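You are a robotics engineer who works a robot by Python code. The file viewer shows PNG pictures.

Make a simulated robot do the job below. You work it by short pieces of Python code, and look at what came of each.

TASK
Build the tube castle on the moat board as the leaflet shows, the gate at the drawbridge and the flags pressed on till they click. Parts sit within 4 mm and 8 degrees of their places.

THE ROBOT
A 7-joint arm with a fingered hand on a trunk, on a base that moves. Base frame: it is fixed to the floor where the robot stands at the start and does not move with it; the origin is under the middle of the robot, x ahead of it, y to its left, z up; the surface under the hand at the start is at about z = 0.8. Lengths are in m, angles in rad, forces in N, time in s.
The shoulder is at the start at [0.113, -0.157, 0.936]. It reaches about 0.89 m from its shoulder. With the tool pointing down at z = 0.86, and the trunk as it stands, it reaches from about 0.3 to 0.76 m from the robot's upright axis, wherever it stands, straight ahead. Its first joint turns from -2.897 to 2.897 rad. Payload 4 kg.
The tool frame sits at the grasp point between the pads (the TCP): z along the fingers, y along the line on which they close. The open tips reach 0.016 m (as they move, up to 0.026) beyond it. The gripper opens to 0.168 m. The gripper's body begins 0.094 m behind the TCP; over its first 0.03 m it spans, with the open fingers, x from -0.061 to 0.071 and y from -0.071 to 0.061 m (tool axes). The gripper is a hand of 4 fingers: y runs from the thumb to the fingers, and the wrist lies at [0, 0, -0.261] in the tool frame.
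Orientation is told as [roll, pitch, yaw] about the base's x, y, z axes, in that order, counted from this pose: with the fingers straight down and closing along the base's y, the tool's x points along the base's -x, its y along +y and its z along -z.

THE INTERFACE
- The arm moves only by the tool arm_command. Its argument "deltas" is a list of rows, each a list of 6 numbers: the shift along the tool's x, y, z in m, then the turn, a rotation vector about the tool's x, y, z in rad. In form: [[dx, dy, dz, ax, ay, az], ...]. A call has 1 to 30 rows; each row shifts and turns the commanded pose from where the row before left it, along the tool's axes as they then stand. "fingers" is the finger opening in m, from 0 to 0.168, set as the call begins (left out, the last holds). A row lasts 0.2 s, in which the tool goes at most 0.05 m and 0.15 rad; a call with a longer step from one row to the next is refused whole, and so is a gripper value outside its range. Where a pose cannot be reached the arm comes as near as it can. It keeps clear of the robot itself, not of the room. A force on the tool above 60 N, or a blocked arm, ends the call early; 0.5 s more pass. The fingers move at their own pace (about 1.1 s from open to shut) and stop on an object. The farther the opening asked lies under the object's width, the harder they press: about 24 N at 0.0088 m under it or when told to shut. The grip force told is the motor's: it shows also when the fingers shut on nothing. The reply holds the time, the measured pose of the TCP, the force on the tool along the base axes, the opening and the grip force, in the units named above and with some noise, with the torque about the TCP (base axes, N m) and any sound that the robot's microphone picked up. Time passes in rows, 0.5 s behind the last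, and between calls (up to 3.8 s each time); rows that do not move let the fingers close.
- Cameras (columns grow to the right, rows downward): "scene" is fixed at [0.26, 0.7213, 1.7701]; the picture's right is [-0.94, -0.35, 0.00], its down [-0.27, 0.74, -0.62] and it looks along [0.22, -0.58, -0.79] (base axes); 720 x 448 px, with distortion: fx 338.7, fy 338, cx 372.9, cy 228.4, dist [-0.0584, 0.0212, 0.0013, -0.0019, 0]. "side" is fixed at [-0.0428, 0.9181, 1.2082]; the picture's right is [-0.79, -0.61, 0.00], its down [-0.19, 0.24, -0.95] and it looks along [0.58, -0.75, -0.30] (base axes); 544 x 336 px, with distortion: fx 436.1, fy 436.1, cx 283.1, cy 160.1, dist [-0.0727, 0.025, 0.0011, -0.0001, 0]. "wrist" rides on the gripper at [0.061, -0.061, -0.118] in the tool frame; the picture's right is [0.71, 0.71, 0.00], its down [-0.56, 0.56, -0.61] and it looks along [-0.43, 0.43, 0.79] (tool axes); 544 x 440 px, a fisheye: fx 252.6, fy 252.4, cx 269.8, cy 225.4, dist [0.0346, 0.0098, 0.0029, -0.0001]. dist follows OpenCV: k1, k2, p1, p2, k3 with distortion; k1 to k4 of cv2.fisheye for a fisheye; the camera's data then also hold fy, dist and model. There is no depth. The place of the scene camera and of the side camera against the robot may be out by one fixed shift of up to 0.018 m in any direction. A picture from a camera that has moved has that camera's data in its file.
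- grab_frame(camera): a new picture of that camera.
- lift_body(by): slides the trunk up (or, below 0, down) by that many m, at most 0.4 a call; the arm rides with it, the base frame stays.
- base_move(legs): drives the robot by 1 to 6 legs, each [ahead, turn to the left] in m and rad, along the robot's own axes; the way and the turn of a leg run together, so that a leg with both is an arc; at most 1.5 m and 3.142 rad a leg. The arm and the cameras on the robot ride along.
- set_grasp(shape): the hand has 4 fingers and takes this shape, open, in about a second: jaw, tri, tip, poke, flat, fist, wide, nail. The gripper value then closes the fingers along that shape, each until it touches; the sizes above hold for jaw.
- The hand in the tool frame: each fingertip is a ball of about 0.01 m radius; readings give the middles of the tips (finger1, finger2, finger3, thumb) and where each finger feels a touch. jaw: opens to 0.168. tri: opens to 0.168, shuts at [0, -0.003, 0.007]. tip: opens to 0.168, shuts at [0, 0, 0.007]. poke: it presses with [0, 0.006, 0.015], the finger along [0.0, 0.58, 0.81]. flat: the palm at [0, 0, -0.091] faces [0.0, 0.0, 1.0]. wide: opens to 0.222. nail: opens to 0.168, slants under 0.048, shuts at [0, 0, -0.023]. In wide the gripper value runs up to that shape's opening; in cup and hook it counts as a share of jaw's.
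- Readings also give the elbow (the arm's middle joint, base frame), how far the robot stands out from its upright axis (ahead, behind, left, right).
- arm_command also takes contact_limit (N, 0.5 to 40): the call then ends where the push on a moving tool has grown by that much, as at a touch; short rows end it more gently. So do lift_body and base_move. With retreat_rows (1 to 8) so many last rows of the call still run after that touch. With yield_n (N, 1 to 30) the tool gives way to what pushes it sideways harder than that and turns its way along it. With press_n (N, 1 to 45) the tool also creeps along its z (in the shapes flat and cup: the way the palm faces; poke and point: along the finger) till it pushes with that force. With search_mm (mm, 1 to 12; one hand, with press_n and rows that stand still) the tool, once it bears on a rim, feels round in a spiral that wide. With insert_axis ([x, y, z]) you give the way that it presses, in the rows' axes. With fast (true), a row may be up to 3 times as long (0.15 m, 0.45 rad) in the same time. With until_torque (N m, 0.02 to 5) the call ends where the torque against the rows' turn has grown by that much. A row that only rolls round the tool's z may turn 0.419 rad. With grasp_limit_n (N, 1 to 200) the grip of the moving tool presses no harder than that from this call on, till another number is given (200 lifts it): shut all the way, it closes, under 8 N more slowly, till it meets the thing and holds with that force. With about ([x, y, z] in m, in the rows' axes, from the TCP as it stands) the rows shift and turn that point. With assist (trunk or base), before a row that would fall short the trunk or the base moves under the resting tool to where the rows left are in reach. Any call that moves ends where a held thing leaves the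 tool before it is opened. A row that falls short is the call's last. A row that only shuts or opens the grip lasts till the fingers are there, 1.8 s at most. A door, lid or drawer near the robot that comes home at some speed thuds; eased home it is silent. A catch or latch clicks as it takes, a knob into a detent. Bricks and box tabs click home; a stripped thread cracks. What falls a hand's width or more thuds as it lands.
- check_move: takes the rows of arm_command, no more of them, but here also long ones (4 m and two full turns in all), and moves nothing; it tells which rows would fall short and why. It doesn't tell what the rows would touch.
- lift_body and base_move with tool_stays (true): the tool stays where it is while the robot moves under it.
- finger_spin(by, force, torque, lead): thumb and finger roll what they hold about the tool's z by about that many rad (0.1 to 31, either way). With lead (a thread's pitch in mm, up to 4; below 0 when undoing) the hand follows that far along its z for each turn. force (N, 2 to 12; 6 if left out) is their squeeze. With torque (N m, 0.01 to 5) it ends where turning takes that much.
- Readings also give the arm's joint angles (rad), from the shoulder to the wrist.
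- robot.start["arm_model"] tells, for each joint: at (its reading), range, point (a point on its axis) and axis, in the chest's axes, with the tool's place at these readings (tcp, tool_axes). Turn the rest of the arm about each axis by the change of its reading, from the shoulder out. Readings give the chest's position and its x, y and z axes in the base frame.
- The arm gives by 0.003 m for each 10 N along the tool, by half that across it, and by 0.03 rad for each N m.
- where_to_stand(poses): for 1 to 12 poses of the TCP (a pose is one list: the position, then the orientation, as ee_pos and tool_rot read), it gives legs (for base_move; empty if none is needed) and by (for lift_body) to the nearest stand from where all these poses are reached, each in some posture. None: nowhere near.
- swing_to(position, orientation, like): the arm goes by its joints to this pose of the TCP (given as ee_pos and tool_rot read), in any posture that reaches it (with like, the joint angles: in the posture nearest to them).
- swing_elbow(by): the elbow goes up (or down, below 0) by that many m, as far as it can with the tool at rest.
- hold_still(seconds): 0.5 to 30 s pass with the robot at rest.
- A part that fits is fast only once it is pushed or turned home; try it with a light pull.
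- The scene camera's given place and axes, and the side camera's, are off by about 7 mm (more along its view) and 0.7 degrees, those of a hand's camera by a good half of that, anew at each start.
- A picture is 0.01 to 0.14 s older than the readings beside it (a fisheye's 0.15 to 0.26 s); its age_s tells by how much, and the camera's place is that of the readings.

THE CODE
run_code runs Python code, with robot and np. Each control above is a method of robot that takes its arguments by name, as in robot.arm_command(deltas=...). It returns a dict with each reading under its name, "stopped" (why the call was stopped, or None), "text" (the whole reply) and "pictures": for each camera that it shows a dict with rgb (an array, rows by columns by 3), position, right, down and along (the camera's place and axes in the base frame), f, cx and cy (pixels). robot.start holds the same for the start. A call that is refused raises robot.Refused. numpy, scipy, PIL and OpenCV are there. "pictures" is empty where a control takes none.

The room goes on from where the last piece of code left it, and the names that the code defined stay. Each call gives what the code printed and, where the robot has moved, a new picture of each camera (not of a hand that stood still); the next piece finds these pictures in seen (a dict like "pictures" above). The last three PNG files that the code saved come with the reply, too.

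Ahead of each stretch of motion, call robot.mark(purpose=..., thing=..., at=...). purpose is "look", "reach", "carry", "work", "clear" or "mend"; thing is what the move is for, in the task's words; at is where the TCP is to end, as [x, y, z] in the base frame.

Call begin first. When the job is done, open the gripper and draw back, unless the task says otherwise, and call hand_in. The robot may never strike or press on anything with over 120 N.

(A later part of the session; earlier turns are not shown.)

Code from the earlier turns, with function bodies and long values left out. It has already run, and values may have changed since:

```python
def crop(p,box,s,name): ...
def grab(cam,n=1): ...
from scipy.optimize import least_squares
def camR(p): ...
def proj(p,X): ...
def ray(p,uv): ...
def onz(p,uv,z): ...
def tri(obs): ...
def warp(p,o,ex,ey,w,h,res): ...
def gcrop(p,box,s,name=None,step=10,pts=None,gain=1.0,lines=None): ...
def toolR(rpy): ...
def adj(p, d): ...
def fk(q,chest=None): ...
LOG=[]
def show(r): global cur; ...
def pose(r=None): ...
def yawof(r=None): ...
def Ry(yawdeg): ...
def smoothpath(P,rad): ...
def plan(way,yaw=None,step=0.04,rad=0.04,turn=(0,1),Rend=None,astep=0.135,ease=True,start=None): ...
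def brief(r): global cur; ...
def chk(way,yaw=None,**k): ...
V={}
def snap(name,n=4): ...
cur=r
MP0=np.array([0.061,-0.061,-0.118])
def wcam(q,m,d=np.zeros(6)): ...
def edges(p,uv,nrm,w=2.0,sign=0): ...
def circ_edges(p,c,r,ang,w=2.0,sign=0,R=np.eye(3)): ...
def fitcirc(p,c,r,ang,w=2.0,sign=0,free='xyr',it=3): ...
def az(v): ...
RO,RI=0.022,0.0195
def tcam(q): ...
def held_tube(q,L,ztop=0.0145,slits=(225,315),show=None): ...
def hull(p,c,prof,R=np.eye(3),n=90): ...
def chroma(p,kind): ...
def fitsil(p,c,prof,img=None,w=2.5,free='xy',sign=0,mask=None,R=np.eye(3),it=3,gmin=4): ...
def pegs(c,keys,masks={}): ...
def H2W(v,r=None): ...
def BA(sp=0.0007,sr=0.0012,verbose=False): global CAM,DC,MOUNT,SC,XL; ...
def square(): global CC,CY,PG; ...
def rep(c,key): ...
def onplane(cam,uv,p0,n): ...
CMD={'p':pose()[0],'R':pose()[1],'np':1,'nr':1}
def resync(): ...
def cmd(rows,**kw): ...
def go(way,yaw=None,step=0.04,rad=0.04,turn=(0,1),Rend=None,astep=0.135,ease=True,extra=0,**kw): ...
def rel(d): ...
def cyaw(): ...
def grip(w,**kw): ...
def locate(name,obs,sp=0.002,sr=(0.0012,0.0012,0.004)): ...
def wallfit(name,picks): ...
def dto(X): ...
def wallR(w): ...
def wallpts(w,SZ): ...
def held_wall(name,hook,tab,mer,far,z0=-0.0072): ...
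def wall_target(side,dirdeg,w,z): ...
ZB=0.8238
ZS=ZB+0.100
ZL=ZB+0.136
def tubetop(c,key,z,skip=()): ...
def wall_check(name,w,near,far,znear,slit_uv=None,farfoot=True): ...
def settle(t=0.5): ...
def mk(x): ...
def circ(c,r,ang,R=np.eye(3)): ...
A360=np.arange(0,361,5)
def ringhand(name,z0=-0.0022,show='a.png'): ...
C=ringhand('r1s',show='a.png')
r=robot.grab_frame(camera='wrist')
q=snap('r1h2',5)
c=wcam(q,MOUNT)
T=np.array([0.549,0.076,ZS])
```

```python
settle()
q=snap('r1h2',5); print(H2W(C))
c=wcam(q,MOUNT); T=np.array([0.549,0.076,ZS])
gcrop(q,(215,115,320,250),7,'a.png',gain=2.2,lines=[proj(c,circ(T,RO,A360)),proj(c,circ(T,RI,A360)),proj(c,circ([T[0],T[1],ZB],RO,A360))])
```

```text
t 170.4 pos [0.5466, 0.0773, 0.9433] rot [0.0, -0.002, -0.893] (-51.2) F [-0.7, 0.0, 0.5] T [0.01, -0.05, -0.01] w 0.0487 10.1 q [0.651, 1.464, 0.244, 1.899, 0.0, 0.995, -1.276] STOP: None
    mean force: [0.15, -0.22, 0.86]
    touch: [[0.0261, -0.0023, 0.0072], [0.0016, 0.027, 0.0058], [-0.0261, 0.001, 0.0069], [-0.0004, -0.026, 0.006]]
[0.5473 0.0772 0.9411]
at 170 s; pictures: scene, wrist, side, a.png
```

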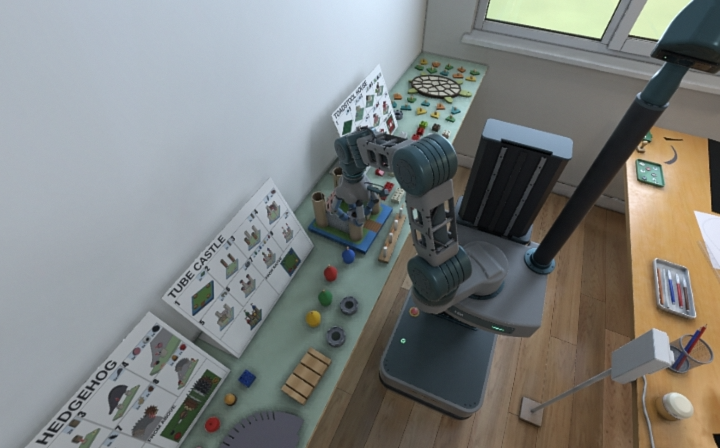

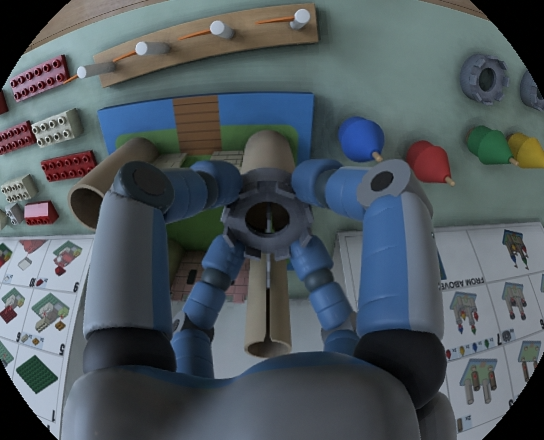

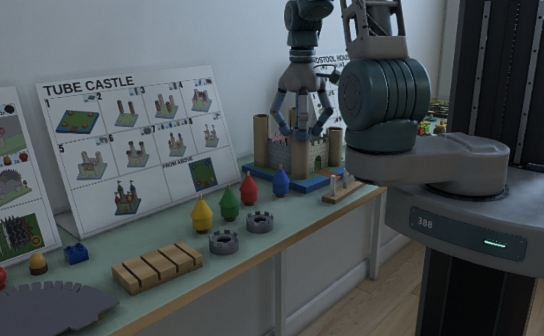

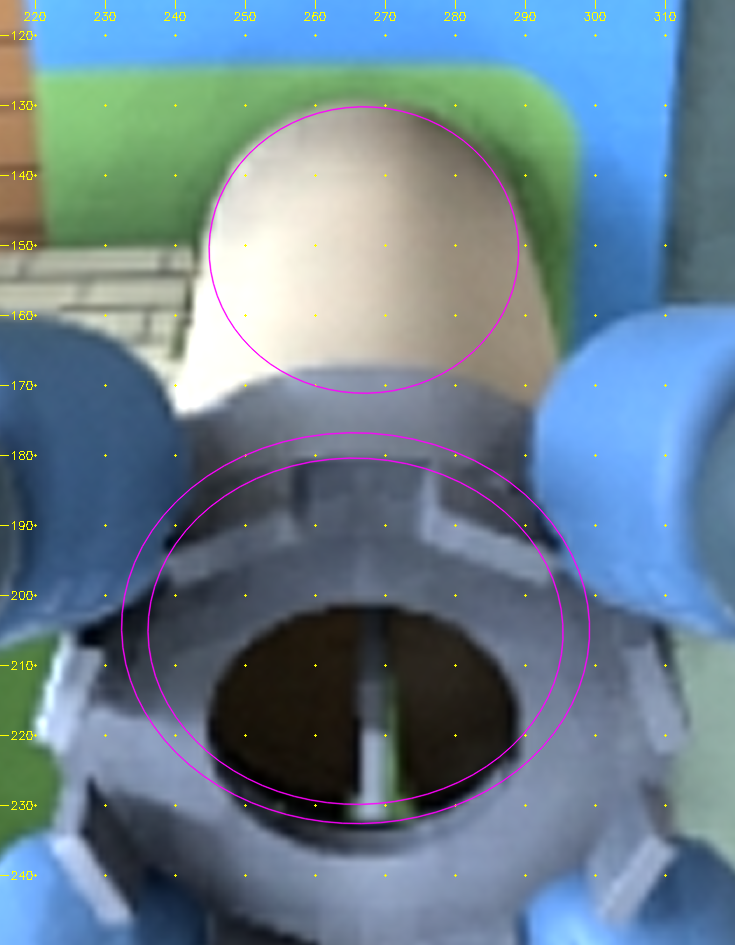

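```python
go([rel([0.0008,-0.0005,0.0]),rel([0.0008,-0.0005,-0.016])],cyaw(),step=0.003,rad=0.001,contact_limit=3)
settle()
q=snap('r1s',5); C=ringhand('r1s',show='a.png'); print('ring world',H2W(C))
gcrop(grab('side',4),(240,60,360,190),8,'c.png',gain=1.6)
```

```text
t 171.6 pos [0.5485, 0.075, 0.9414] rot [0.0, -0.002, -0.893] (-51.2) F [0.1, -0.8, -0.3] T [0.02, 0.0, 0.02] w 0.049 10.1 q [0.654, 1.459, 0.251, 1.895, 0.0, 0.993, -1.276] STOP: stopped in row 3: the force on the tool changed by as much as was asked; the commanded pose now lies on the row's line, as far along as the tool got
    touch: [[0.0255, -0.0009, 0.0068], [0.0008, 0.0276, 0.0065], [-0.0264, 0.0009, 0.0064], [-0.0009, -0.0265, 0.0062]]
    joints allow a turn about the tool's z of: [4.189, -1.745]
    stopped in row 3: the force on the tool changed by as much as was asked; the commanded pose now lies on the row's line, as far along as the tool got
t 172.1 pos [0.5486, 0.075, 0.9414] rot [0.0, -0.002, -0.893] (-51.2) F [0.0, 0.8, 0.4] T [-0.02, -0.02, -0.02] w 0.049 10.0 q [0.654, 1.459, 0.251, 1.895, 0.0, 0.993, -1.276] STOP: None
    mean force: [-0.01, -0.1, -0.3]
    touch: [[0.0264, -0.0011, 0.007], [0.0017, 0.026, 0.0059], [-0.0266, 0.001, 0.0075], [-0.0009, -0.026, 0.0063]]
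hole (array([ 0.0005,  0.0005, -0.0022]), np.float64(0.01343786042041677), 0.09452712520238021) (array([ 0.0002,  0.0003, -0.0017]), 0.01338, 0.07290103093661286)
bottom (array([ 0.0005,  0.0005, -0.0208]), 0.0262, 0.14121317588397866)
ring world [0.5493 0.0749 0.9392]
at 172 s; pictures: scene, wrist, side, a.png, c.png
```

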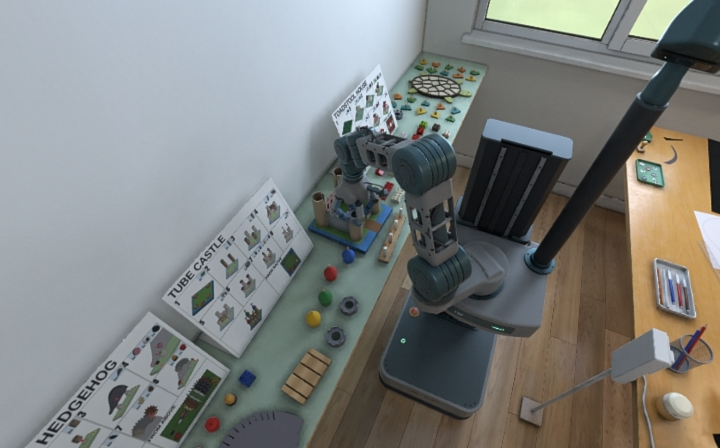

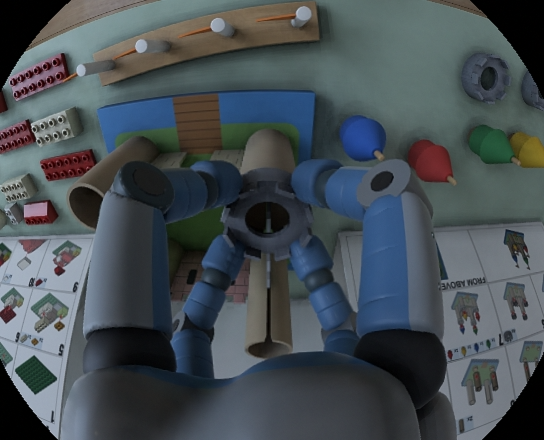

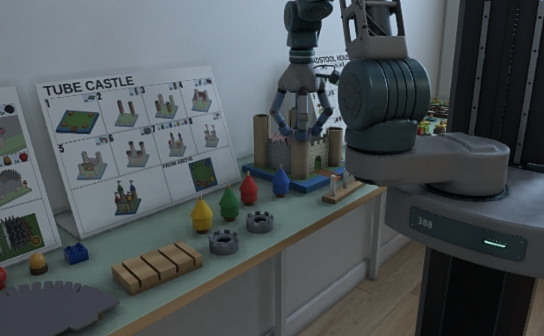

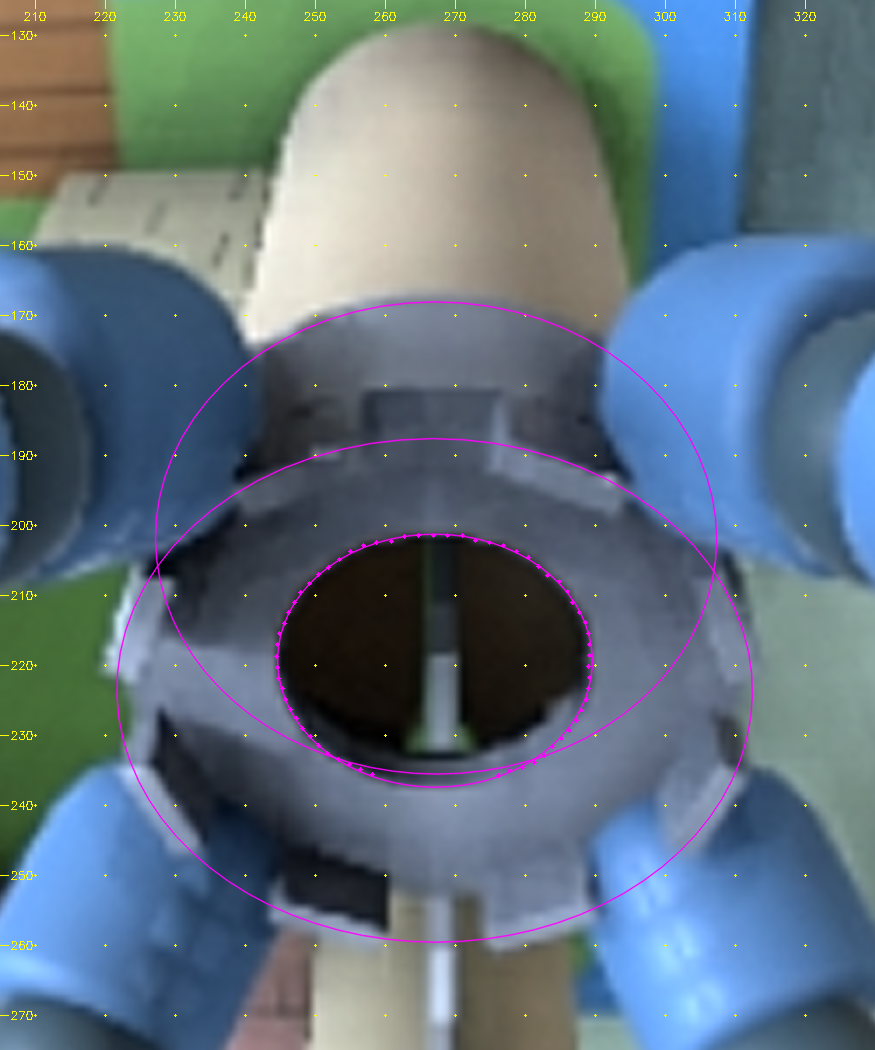

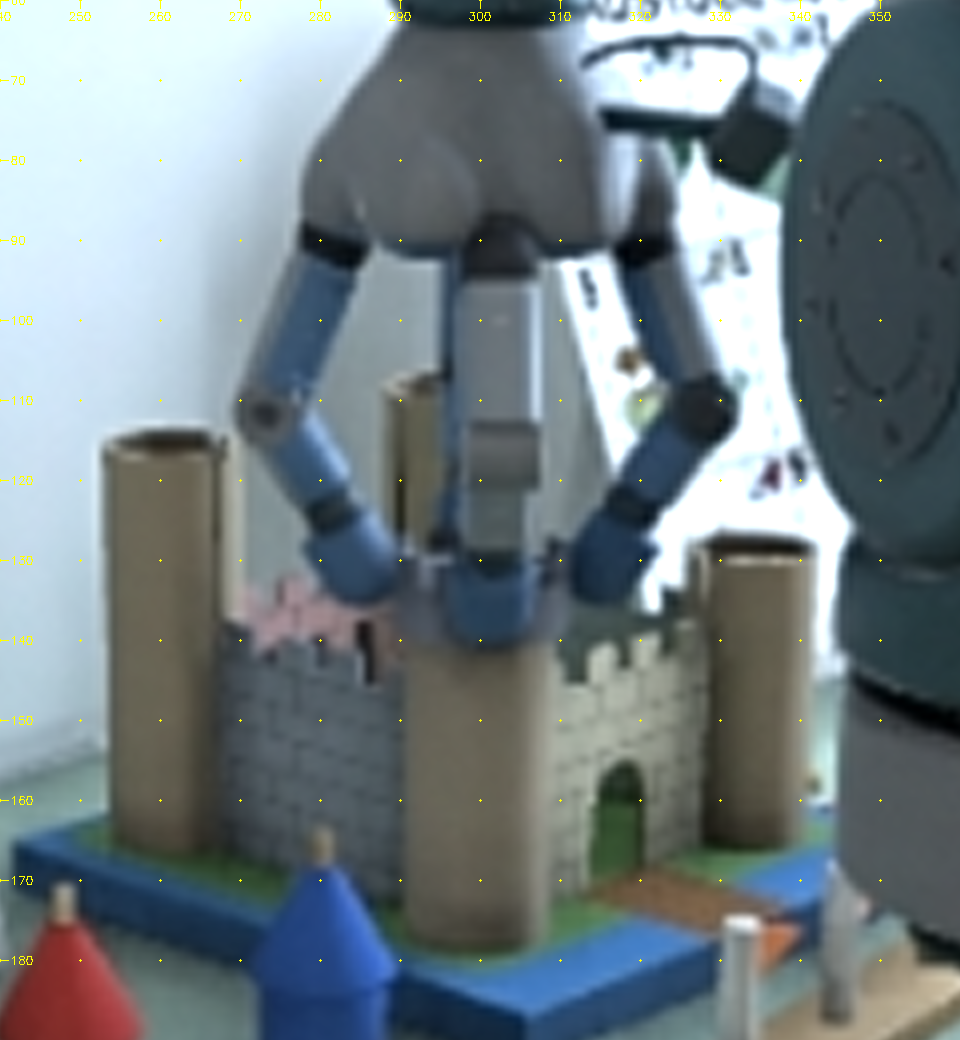

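```python
go([rel([0,0.0003,-0.014])],cyaw(),step=0.004,contact_limit=4)
settle()
q=snap('r1s',5); C=ringhand('r1s',show='a.png'); print('ring world',H2W(C))
gcrop(grab('side',4),(240,60,360,190),8,'c.png',gain=1.6)
```

```text
t 173.8 pos [0.5483, 0.0759, 0.9294] rot [0.0, -0.002, -0.893] (-51.2) F [-0.2, -0.5, 1.6] T [0.0, 0.03, 0.02] w 0.0494 10.1 q [0.649, 1.464, 0.271, 1.915, 0.002, 0.955, -1.278] STOP: stopped in row 5: the force on the tool changed by as much as was asked; the commanded pose now lies on the row's line, as far along as the tool got
    touch: [[0.0261, -0.0012, 0.0076], [0.0006, 0.0274, 0.0063], [-0.0266, 0.0011, 0.0068], [-0.0007, -0.0256, 0.0055]]
    joints allow a turn about the tool's z of: [4.189, -1.745]
    stopped in row 5: the force on the tool changed by as much as was asked; the commanded pose now lies on the row's line, as far along as the tool got
t 174.3 pos [0.5483, 0.0759, 0.9294] rot [0.0, -0.002, -0.893] (-51.2) F [0.1, -0.3, 1.5] T [0.0, -0.01, 0.04] w 0.0488 10.4 q [0.649, 1.464, 0.271, 1.915, 0.002, 0.955, -1.278] STOP: None
    mean force: [0.13, -0.31, 1.3]
    touch: [[0.0265, -0.0013, 0.0072], [0.001, 0.0267, 0.0061], [-0.0258, 0.0009, 0.007], [-0.001, -0.0258, 0.0062]]
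hole (array([ 0.0005,  0.0005, -0.0022]), np.float64(0.013456717026330845), 0.07411574794148092) (array([ 0.0001,  0.0002, -0.0015]), 0.01338, 0.06885103088801782)
bottom (array([ 0.0005,  0.0005, -0.021 ]), 0.0262, 0.14328907122380594)
ring world [0.549  0.0759 0.9272]
at 174 s; pictures: scene, wrist, side, a.png, c.png
```

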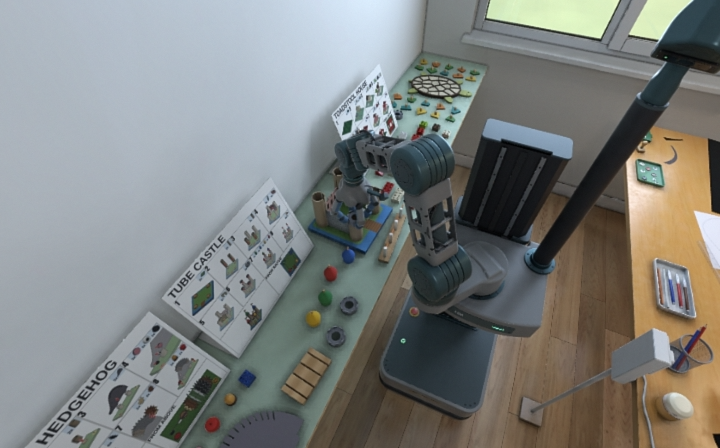

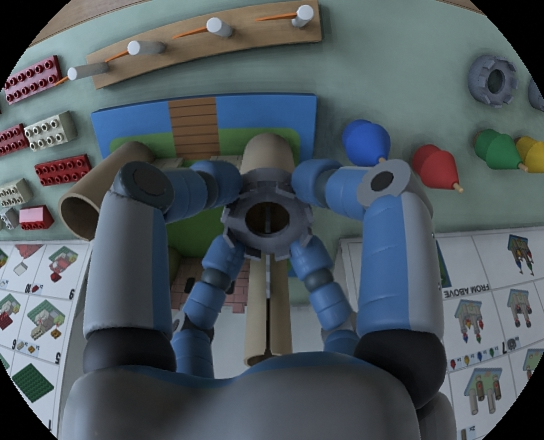

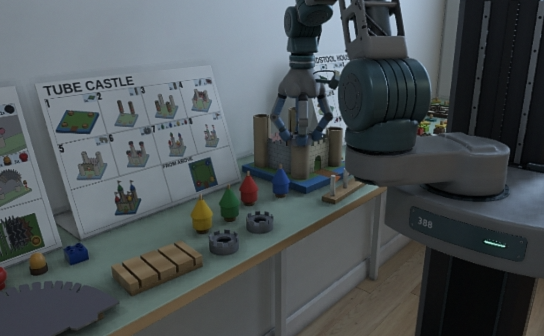

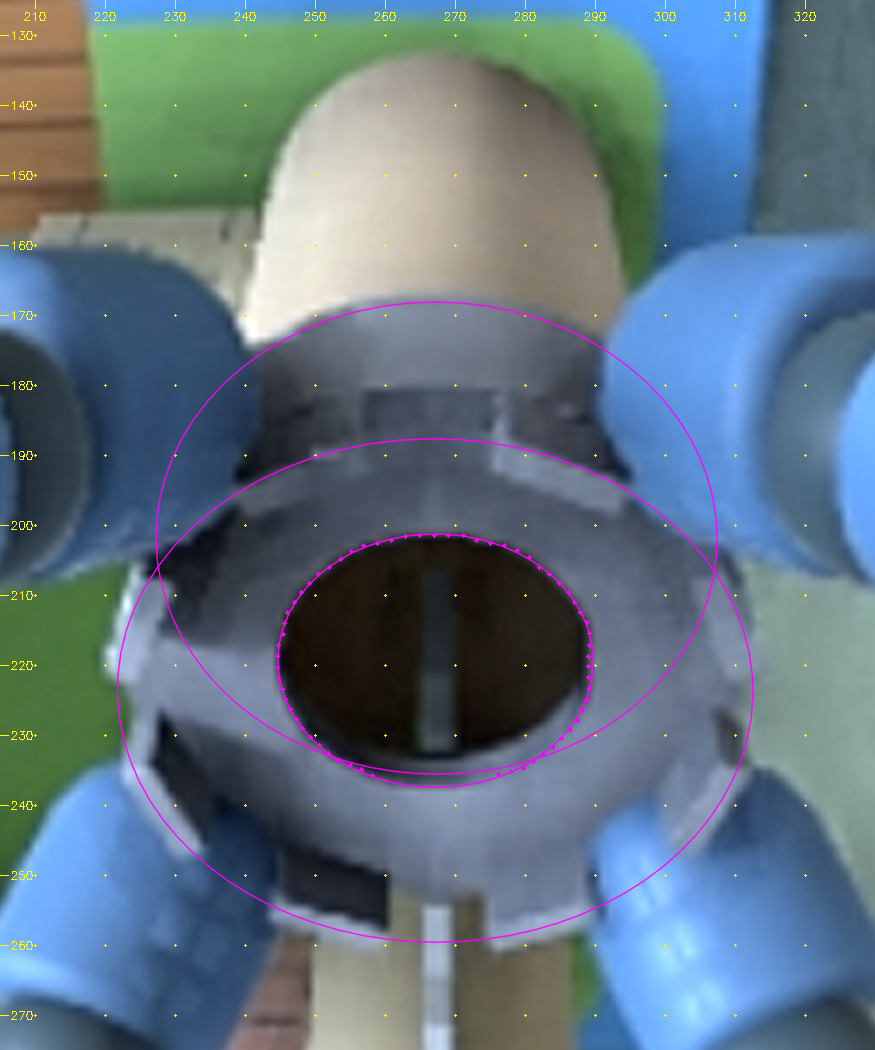

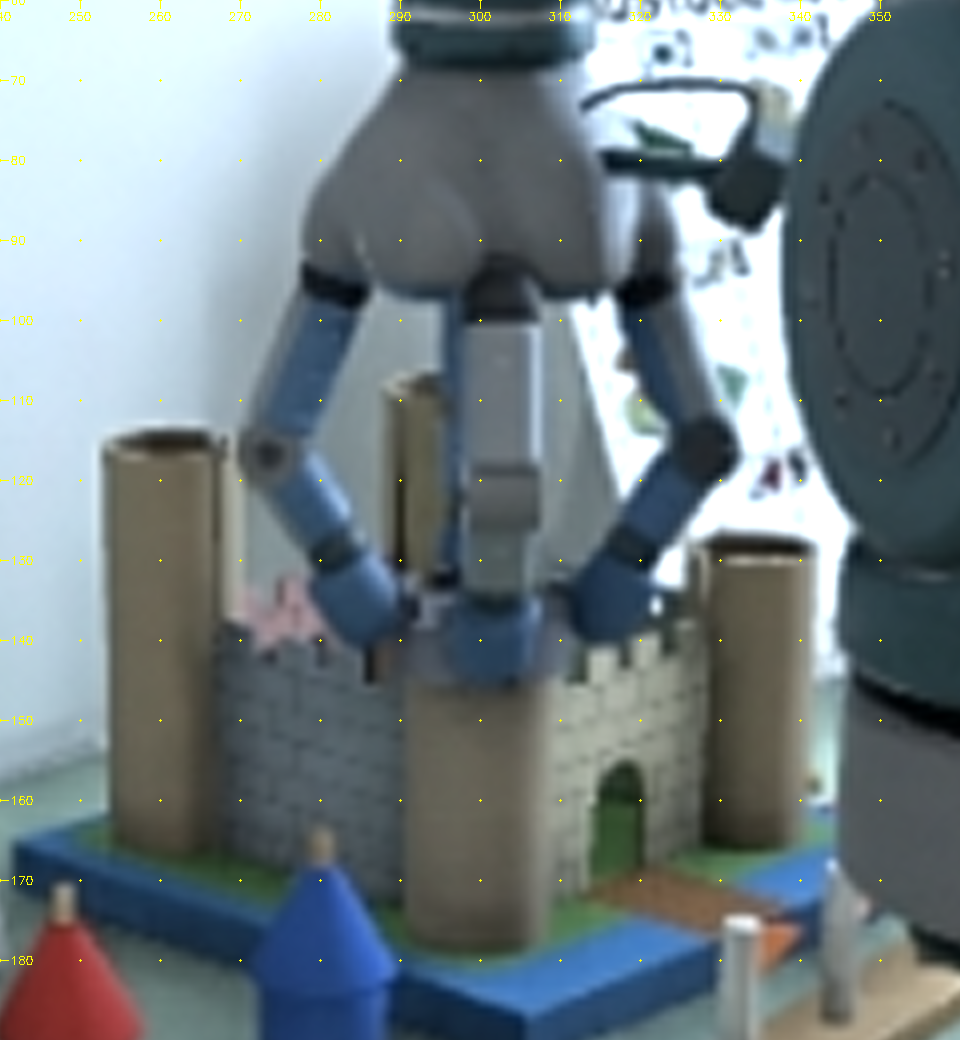

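```python
robot.mark(purpose='clear',thing='battlement ring',at=[0.5483,0.0759,0.97])
grip(0.07)
robot.mark(purpose='reach',thing='battlement ring',at=[0.4728,0.3192,0.824])
go([rel([0,0,0.05]),[0.485,0.25,0.955],[0.4728,0.3192,0.925],[0.4728,0.3192,0.862]],-37,step=0.04,rad=0.025,turn=(0.2,0.8),extra=2)
q=snap('r2a',5); c=wcam(q,MOUNT)
h=fitcirc(c,[0.4728,0.3192,0.8215],0.0134,range(0,360,6),w=4,sign=1,free='xyr'); print(h[:3])
gcrop(q,(200,120,340,260),6,'a.png',gain=1.8,pts=h[3])
gcrop(grab('side',4),(240,60,360,190),8,'c.png',gain=1.6)
```

```text
t 175.5 pos [0.5484, 0.076, 0.929] rot [0.0, -0.002, -0.893] (-51.2) F [0.2, 0.5, 0.0] T [-0.01, 0.0, -0.01] w 0.0709 0.1 q [0.649, 1.464, 0.271, 1.915, 0.0, 0.955, -1.276] STOP: None
    mean force: [0.09, 0.08, 0.75]
    joints allow a turn about the tool's z of: [4.189, -1.745]
t 178.1 pos [0.4723, 0.3216, 0.862] rot [-0.004, -0.001, -0.649] (-37.2) F [-0.2, 0.3, 0.3] T [-0.01, -0.03, 0.01] w 0.071 0.1 q [0.182, 1.309, 0.218, 2.283, 0.003, 0.644, -0.897] STOP: None
    mean force: [0.04, -0.21, -0.55]
    joints allow a turn about the tool's z of: [3.84, -2.094]
(array([0.4724, 0.3203, 0.8215]), np.float64(0.013216427728725848), 0.11014528869765332)
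at 178 s; pictures: scene, wrist, side, a.png, c.png
```

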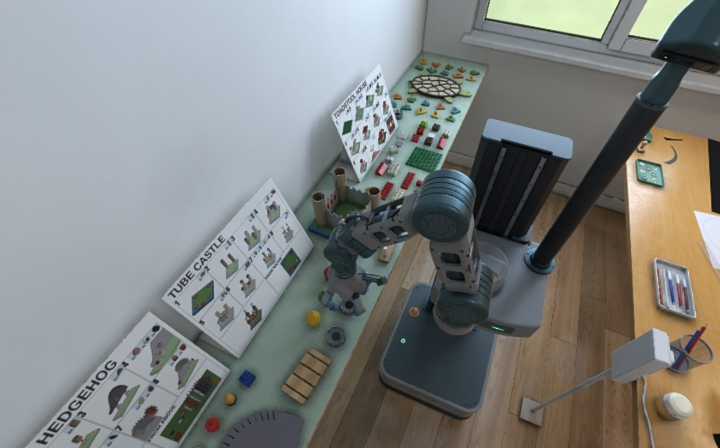

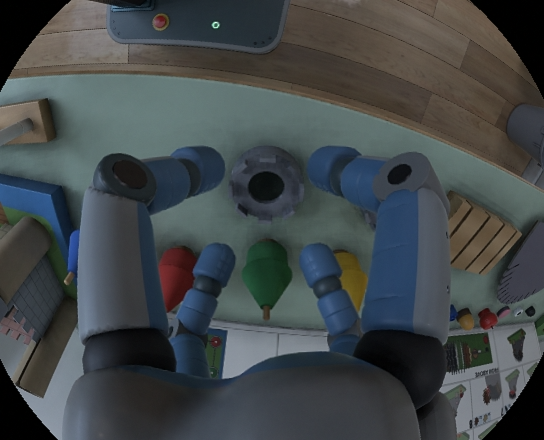

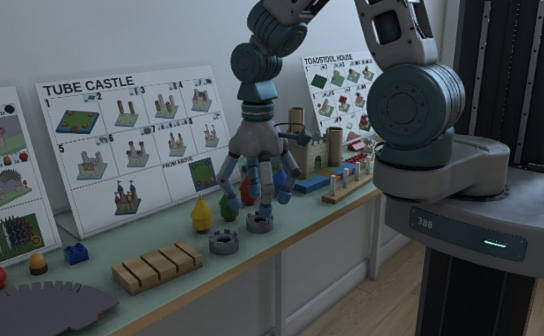

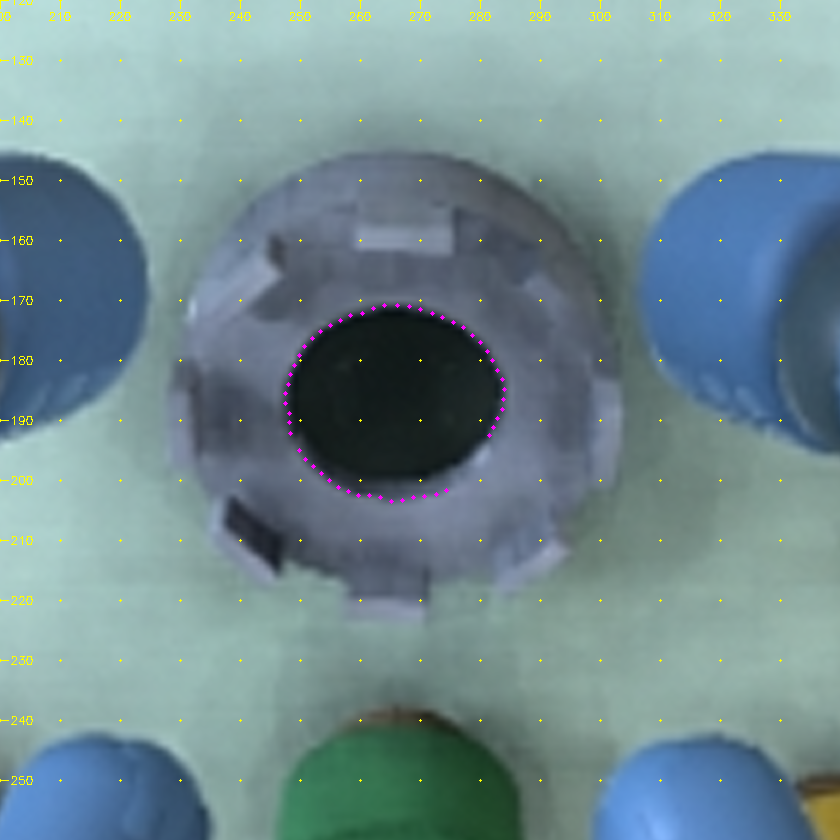

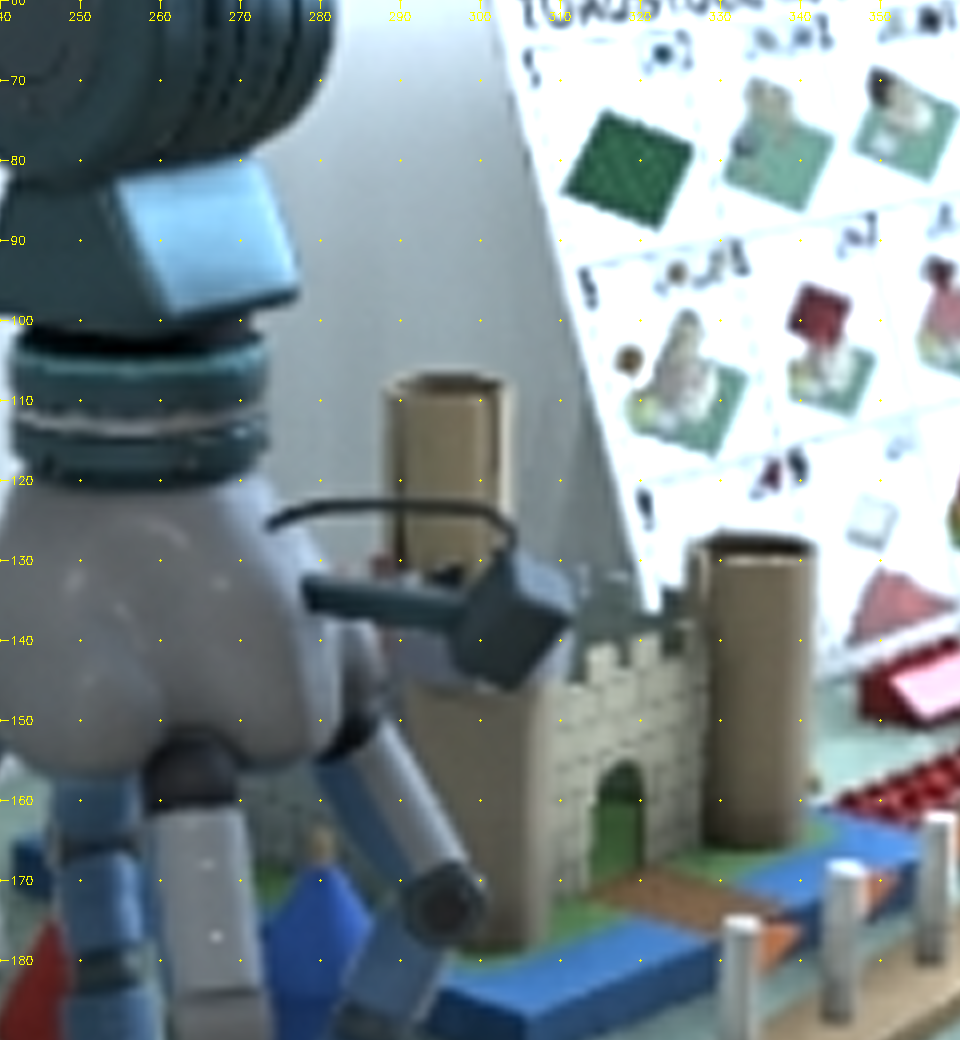

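```python
go([rel(dto([0.4724,0.3203,0.824]))],-37,step=0.018)
grip(0.03,grasp_limit_n=10)
zg=pose()[0][2]
assert cur['gripper_width']>0.045
robot.mark(purpose='carry',thing='battlement ring',at=[0.6688,-0.073,0.966])
go([rel([0,0,0.09]),[0.52,0.2,1.0],[0.6688,-0.073,1.028],[0.6688,-0.073,0.988]],-51.1,step=0.04,rad=0.02,turn=(0.2,0.8),extra=2)
q=snap('r2h',5); C=ringhand('r2h',z0=0.8215-zg,show=None); c=wcam(q,MOUNT)
print('ring world',H2W(C))
T=np.array([0.6688,-0.073,ZL])
gcrop(q,(200,95,340,270),6,'a.png',gain=2.0,lines=[proj(c,circ(T,RO,A360)),proj(c,circ(T,RI,A360)),proj(c,circ([T[0],T[1],ZB],RO,A360))])
gcrop(q,(200,95,340,270),6,'b.png',gain=2.0,step=0)
```

```text
t 179.3 pos [0.4721, 0.3181, 0.8247] rot [-0.004, -0.001, -0.649] (-37.2) F [0.1, -0.3, -0.1] T [0.02, -0.02, 0.0] w 0.071 0.1 q [0.19, 1.306, 0.335, 2.306, 0.002, 0.504, -0.902] STOP: None
    joints allow a turn about the tool's z of: [3.84, -2.094]
t 180.4 pos [0.4721, 0.3183, 0.8248] rot [-0.004, -0.001, -0.649] (-37.2) F [-0.6, -0.5, -0.5] T [-0.03, 0.02, -0.01] w 0.0488 10.2 q [0.19, 1.306, 0.335, 2.306, 0.002, 0.503, -0.902] STOP: None
    mean force: [-0.04, -0.2, 0.24]
    touch: [[0.0267, 0.0004, 0.0062], [-0.0011, 0.0269, 0.0059], [-0.0265, -0.0001, 0.0069], [0.0003, -0.0254, 0.0061]]
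    joints allow a turn about the tool's z of: [3.84, -2.094]
t 184.4 pos [0.6692, -0.0739, 0.9893] rot [0.005, 0.001, -0.887] (-50.8) F [-0.5, -0.7, -1.3] T [-0.03, 0.01, -0.02] w 0.0493 9.5 q [1.141, 1.04, 0.618, 1.173, -0.021, 1.349, -1.328] STOP: None
    mean force: [0.05, -0.2, -0.39]
    touch: [[0.0263, -0.0001, 0.0059], [-0.0004, 0.0269, 0.0063], [-0.0272, -0.0009, 0.0072], [0.0, -0.0258, 0.0056]]
    joints allow a turn about the tool's z of: [5.585, -1.745]
hole (array([ 0.0009,  0.0007, -0.0033]), np.float64(0.013422644366645727), 0.07469671481617757) (array([ 0.0007,  0.0005, -0.0029]), 0.01338, 0.07538127039651878)
bottom (array([ 0.0009,  0.0007, -0.0223]), 0.0262, 0.1978999227336929)
ring world [ 0.6703 -0.0741  0.986 ]
at 184 s; pictures: scene, wrist, side, a.png, b.png
```

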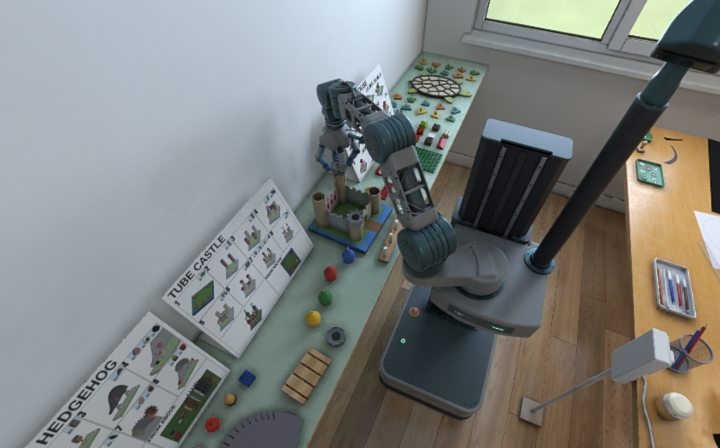

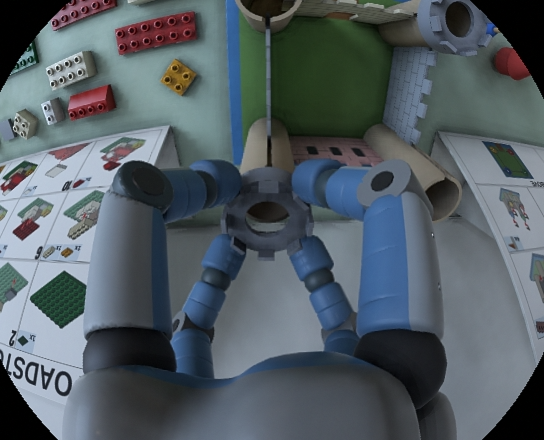

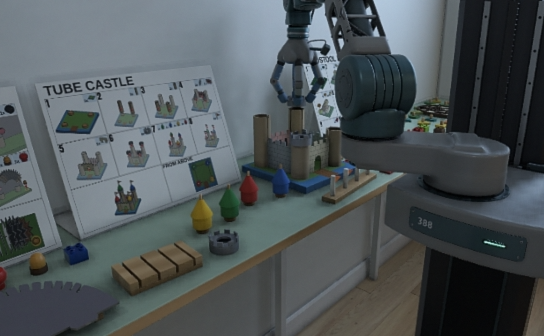

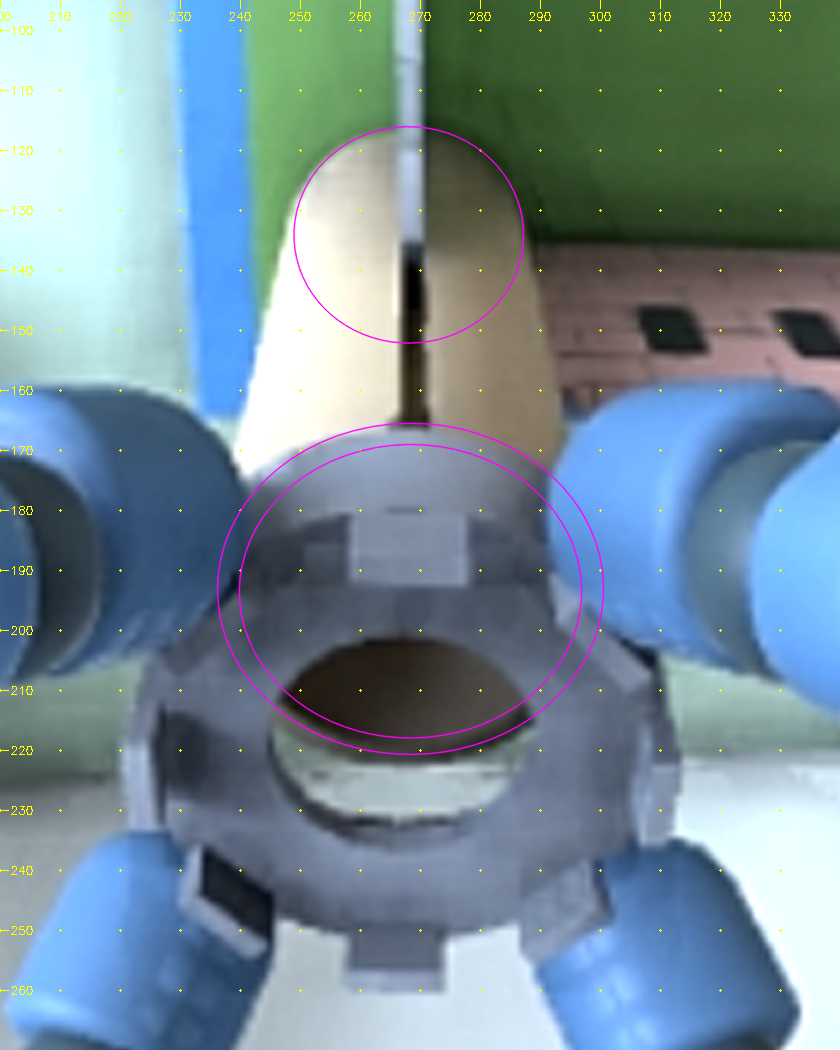

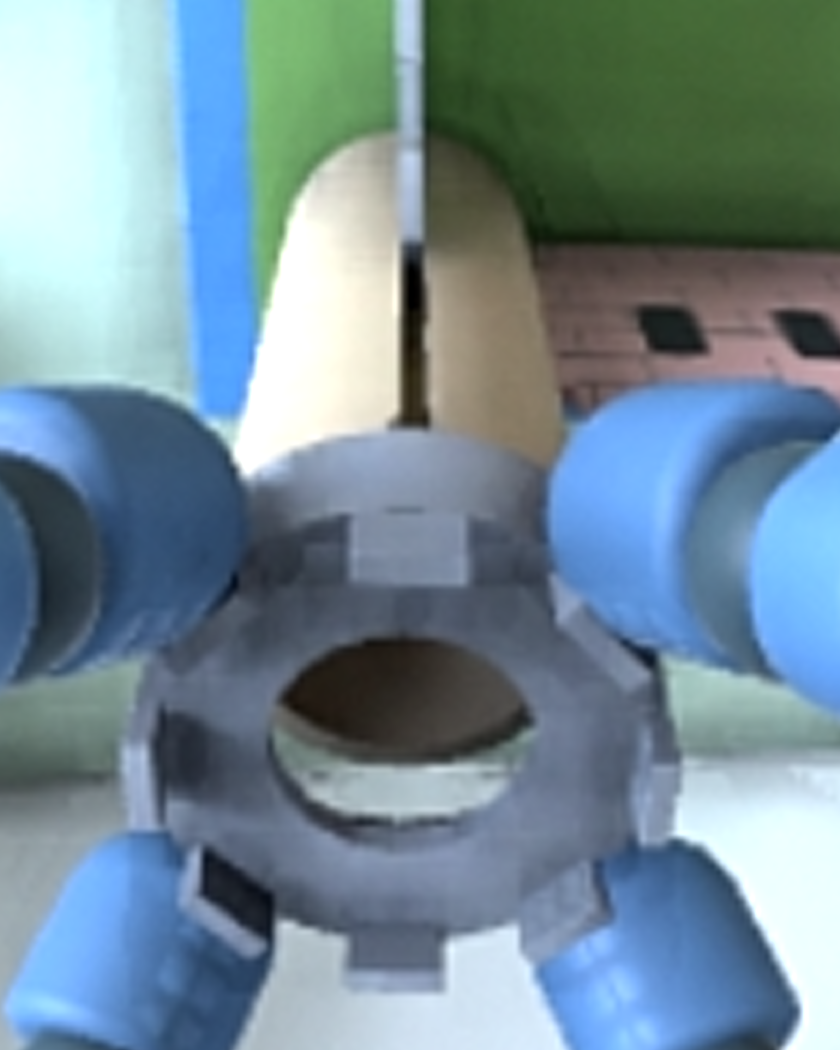

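```python
def tubefit(name,T,show='a.png',span=32):
    q=V[name]; c=wcam(q,MOUNT); T=np.array(T,float); a0=np.degrees(np.arctan2(*(T-c['position'])[[1,0]]))
    for it in range(3):
        e1=circ_edges(c,T,RO,np.arange(a0-span,a0+span+1,3),w=2.5 if it==0 else 1.5,sign=1)
        E2=[]
        d=(T-c['position'])[:2]; D=np.linalg.norm(d); b=np.degrees(np.arccos(RO/D))
        for s in(1,-1):
            P=np.array([circ([T[0],T[1],z],RO,[a0+180+s*b])[0] for z in np.arange(T[2]-0.075,T[2]-0.03,0.003)]); uv=proj(c,P)
            tt=uv[-1]-uv[0]; tt/=np.linalg.norm(tt); n=np.tile([tt[1],-tt[0]],(len(uv),1))
            e,g,ok=edges(q,uv,n,2.5 if it==0 else 1.5); ok&=(g>5)&(e[:,1]<160); E2.append(e[ok])
        r1=ray(c,e1); X=c['position']+r1*((T[2]-c['position'][2])/r1[:,2])[:,None]
        def res(x):
            o=[(np.linalg.norm(X[:,:2]-x[:2],axis=1)-RO)*1000]
            for e in E2:
                if len(e): rr=ray(c,e)[:,:2]; rr/=np.linalg.norm(rr,axis=1)[:,None]; dd=x[:2]-c['position'][:2]; o.append((np.abs(rr[:,0]*dd[1]-rr[:,1]*dd[0])-x[2])*1000)
            return np.concatenate(o+[[(x[2]-RO)*500]])
        s=least_squares(res,np.r_[T[:2],RO],loss='soft_l1',f_scale=0.2,x_scale=0.001); T[:2]=s.x[:2]
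    print('tube',T,'r',s.x[2],'res',np.median(np.abs(s.fun)),len(e1),[len(e) for e in E2])
    if show: gcrop(q,(215,105,320,250),7,show,gain=2.0,lines=[proj(c,circ(T,RO,A360))],pts=np.vstack([e1]+E2))
    return T
print(tubefit('r1h',[0.549,0.076,ZS],'b.png'))
T=tubefit('r2h',[0.6688,-0.073,ZL]); print(T-H2W(C))
```

```text
tube [0.5498 0.0758 0.9238] r 0.02284350378010006 res 0.2003422625687229 13 [8, 7]
[0.5498 0.0758 0.9238]
tube [ 0.6707 -0.074   0.9598] r 0.022745199804077493 res 0.1637252540146565 21 [8, 8]
[ 0.0003  0.0001 -0.0262]
at 184 s; pictures: b.png, a.png
```

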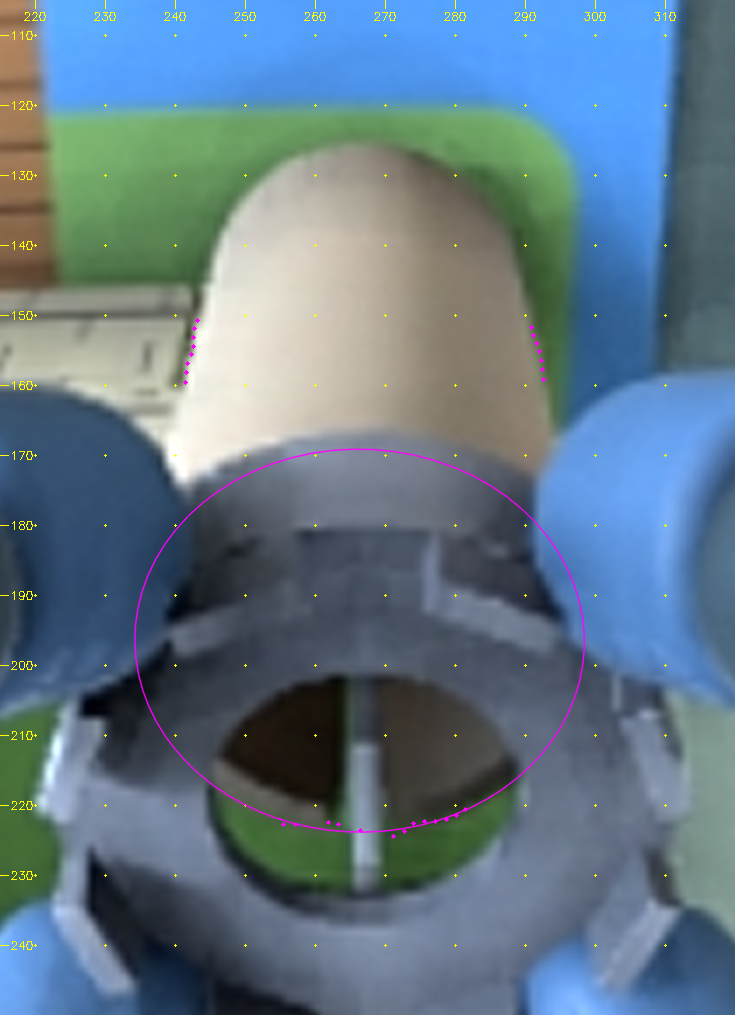

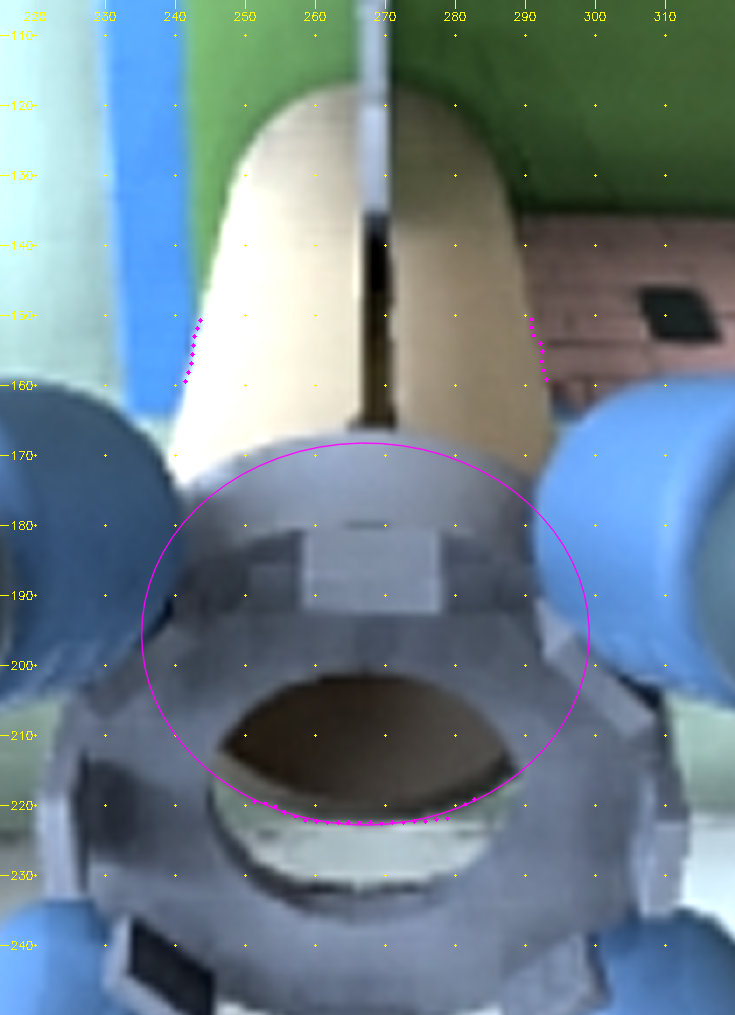

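```python
go([rel([0,0.0001,-0.0255])],Rend=CMD['R'],step=0.005,contact_limit=3.5)
print('ring world',H2W(C))
gcrop(grab('side',4),(240,60,360,190),8,'c.png',gain=1.6)
```

```text
t 186.5 pos [0.6699, -0.073, 0.9654] rot [0.005, -0.001, -0.887] (-50.8) F [0.0, -0.6, 0.5] T [-0.01, -0.02, 0.01] w 0.0499 9.9 q [1.122, 1.061, 0.642, 1.211, -0.016, 1.286, -1.335] STOP: stopped in row 7: the force on the tool changed by as much as was asked; the commanded pose now lies on the row's line, as far along as the tool got
    touch: [[0.0261, 0.0, 0.0062], [-0.0007, 0.0269, 0.0066], [-0.0276, -0.0001, 0.0066], [-0.0003, -0.0257, 0.0067]]
    joints allow a turn about the tool's z of: [4.363, -1.745]
    stopped in row 7: the force on the tool changed by as much as was asked; the commanded pose now lies on the row's line, as far along as the tool got
ring world [ 0.671  -0.0732  0.9621]
at 186 s; pictures: scene, wrist, side, c.png
```

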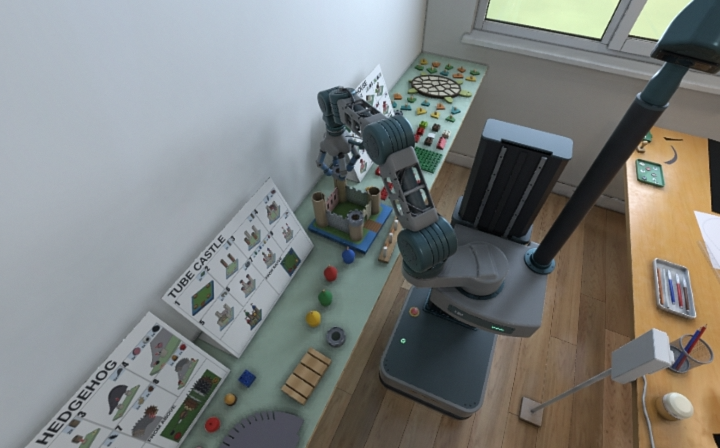

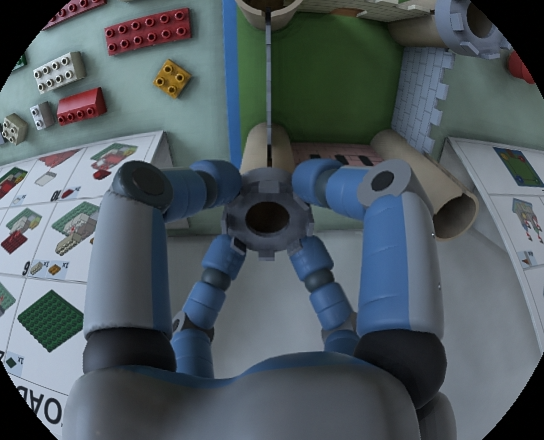

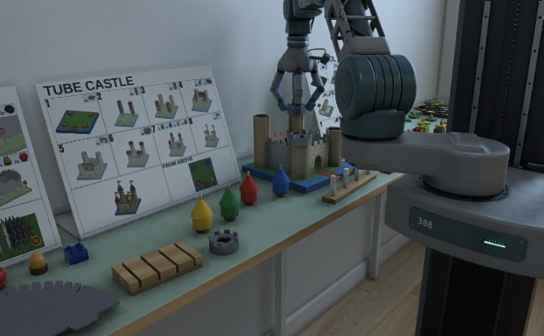

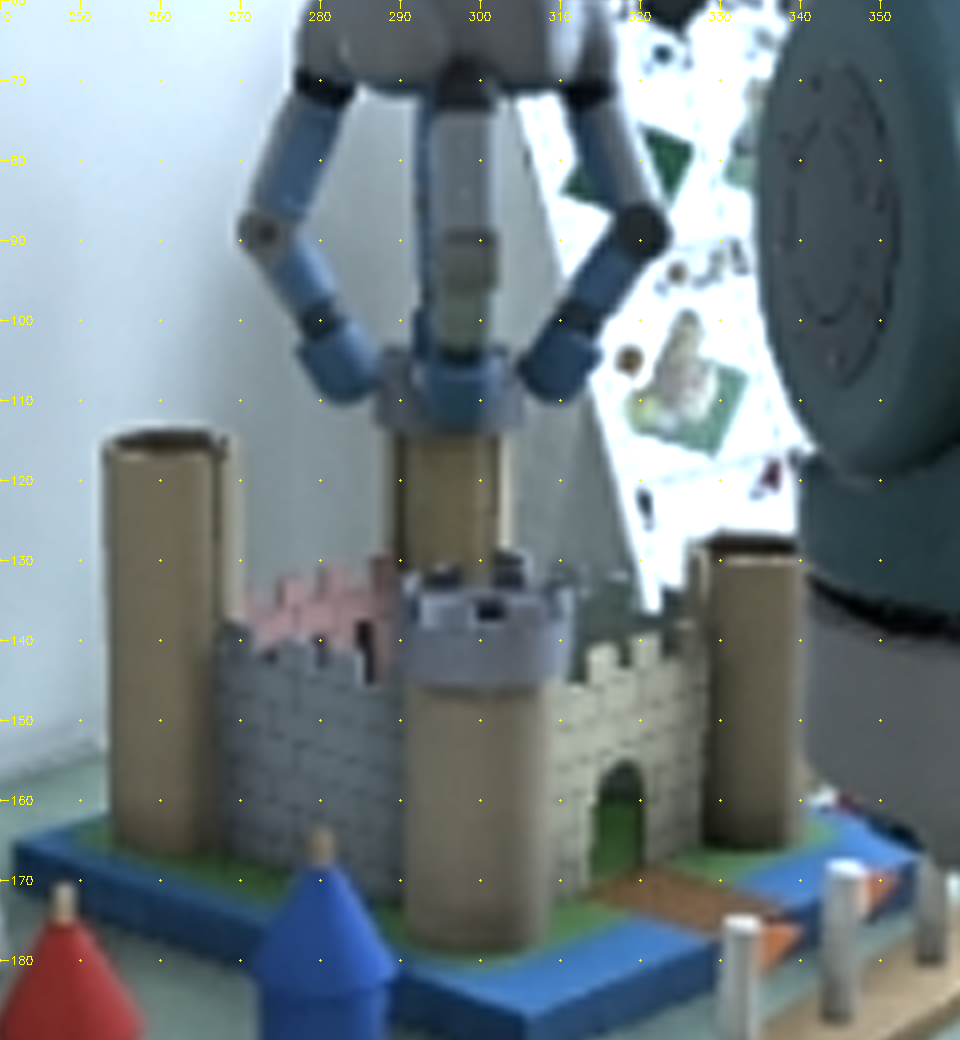

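```python
robot.mark(purpose='clear',thing='battlement ring',at=[0.67,-0.073,1.01])
grip(0.07)
robot.mark(purpose='reach',thing='battlement ring',at=[0.4702,0.4215,0.824])
go([rel([0,0,0.05]),[0.56,0.16,1.005],[0.4702,0.4215,0.935],[0.4702,0.4215,0.862]],-59,step=0.045,rad=0.03,turn=(0.2,0.8),extra=2)
q=snap('r3a',5); c=wcam(q,MOUNT)
h=fitcirc(c,[0.4702,0.4215,0.8215],0.0134,range(0,360,6),w=4,sign=1,free='xyr'); print(h[:3])
gcrop(q,(200,120,340,260),6,'a.png',gain=1.8,pts=h[3])
```

```text
t 187.4 pos [0.6698, -0.0731, 0.9651] rot [0.005, 0.001, -0.887] (-50.8) F [-0.2, 0.5, -0.4] T [-0.02, -0.02, 0.02] w 0.0701 0.1 q [1.122, 1.061, 0.642, 1.211, -0.016, 1.286, -1.335] STOP: None
    mean force: [0.32, -0.06, 0.67]
    joints allow a turn about the tool's z of: [4.363, -1.745]
t 191.2 pos [0.4693, 0.4216, 0.8637] rot [0.001, -0.003, -1.029] (-59.0) F [-0.7, -0.4, -0.3] T [0.08, 0.04, 0.0] w 0.0694 0.0 q [0.063, 1.121, 0.309, 2.142, 0.003, 0.691, -0.209] STOP: None
    mean force: [0.59, -0.06, -0.26]
    joints allow a turn about the tool's z of: [3.142, -2.793]
(array([0.4719, 0.4211, 0.8215]), np.float64(0.013399713933094767), 0.08817973943089485)
at 191 s; pictures: scene, wrist, side, a.png
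```

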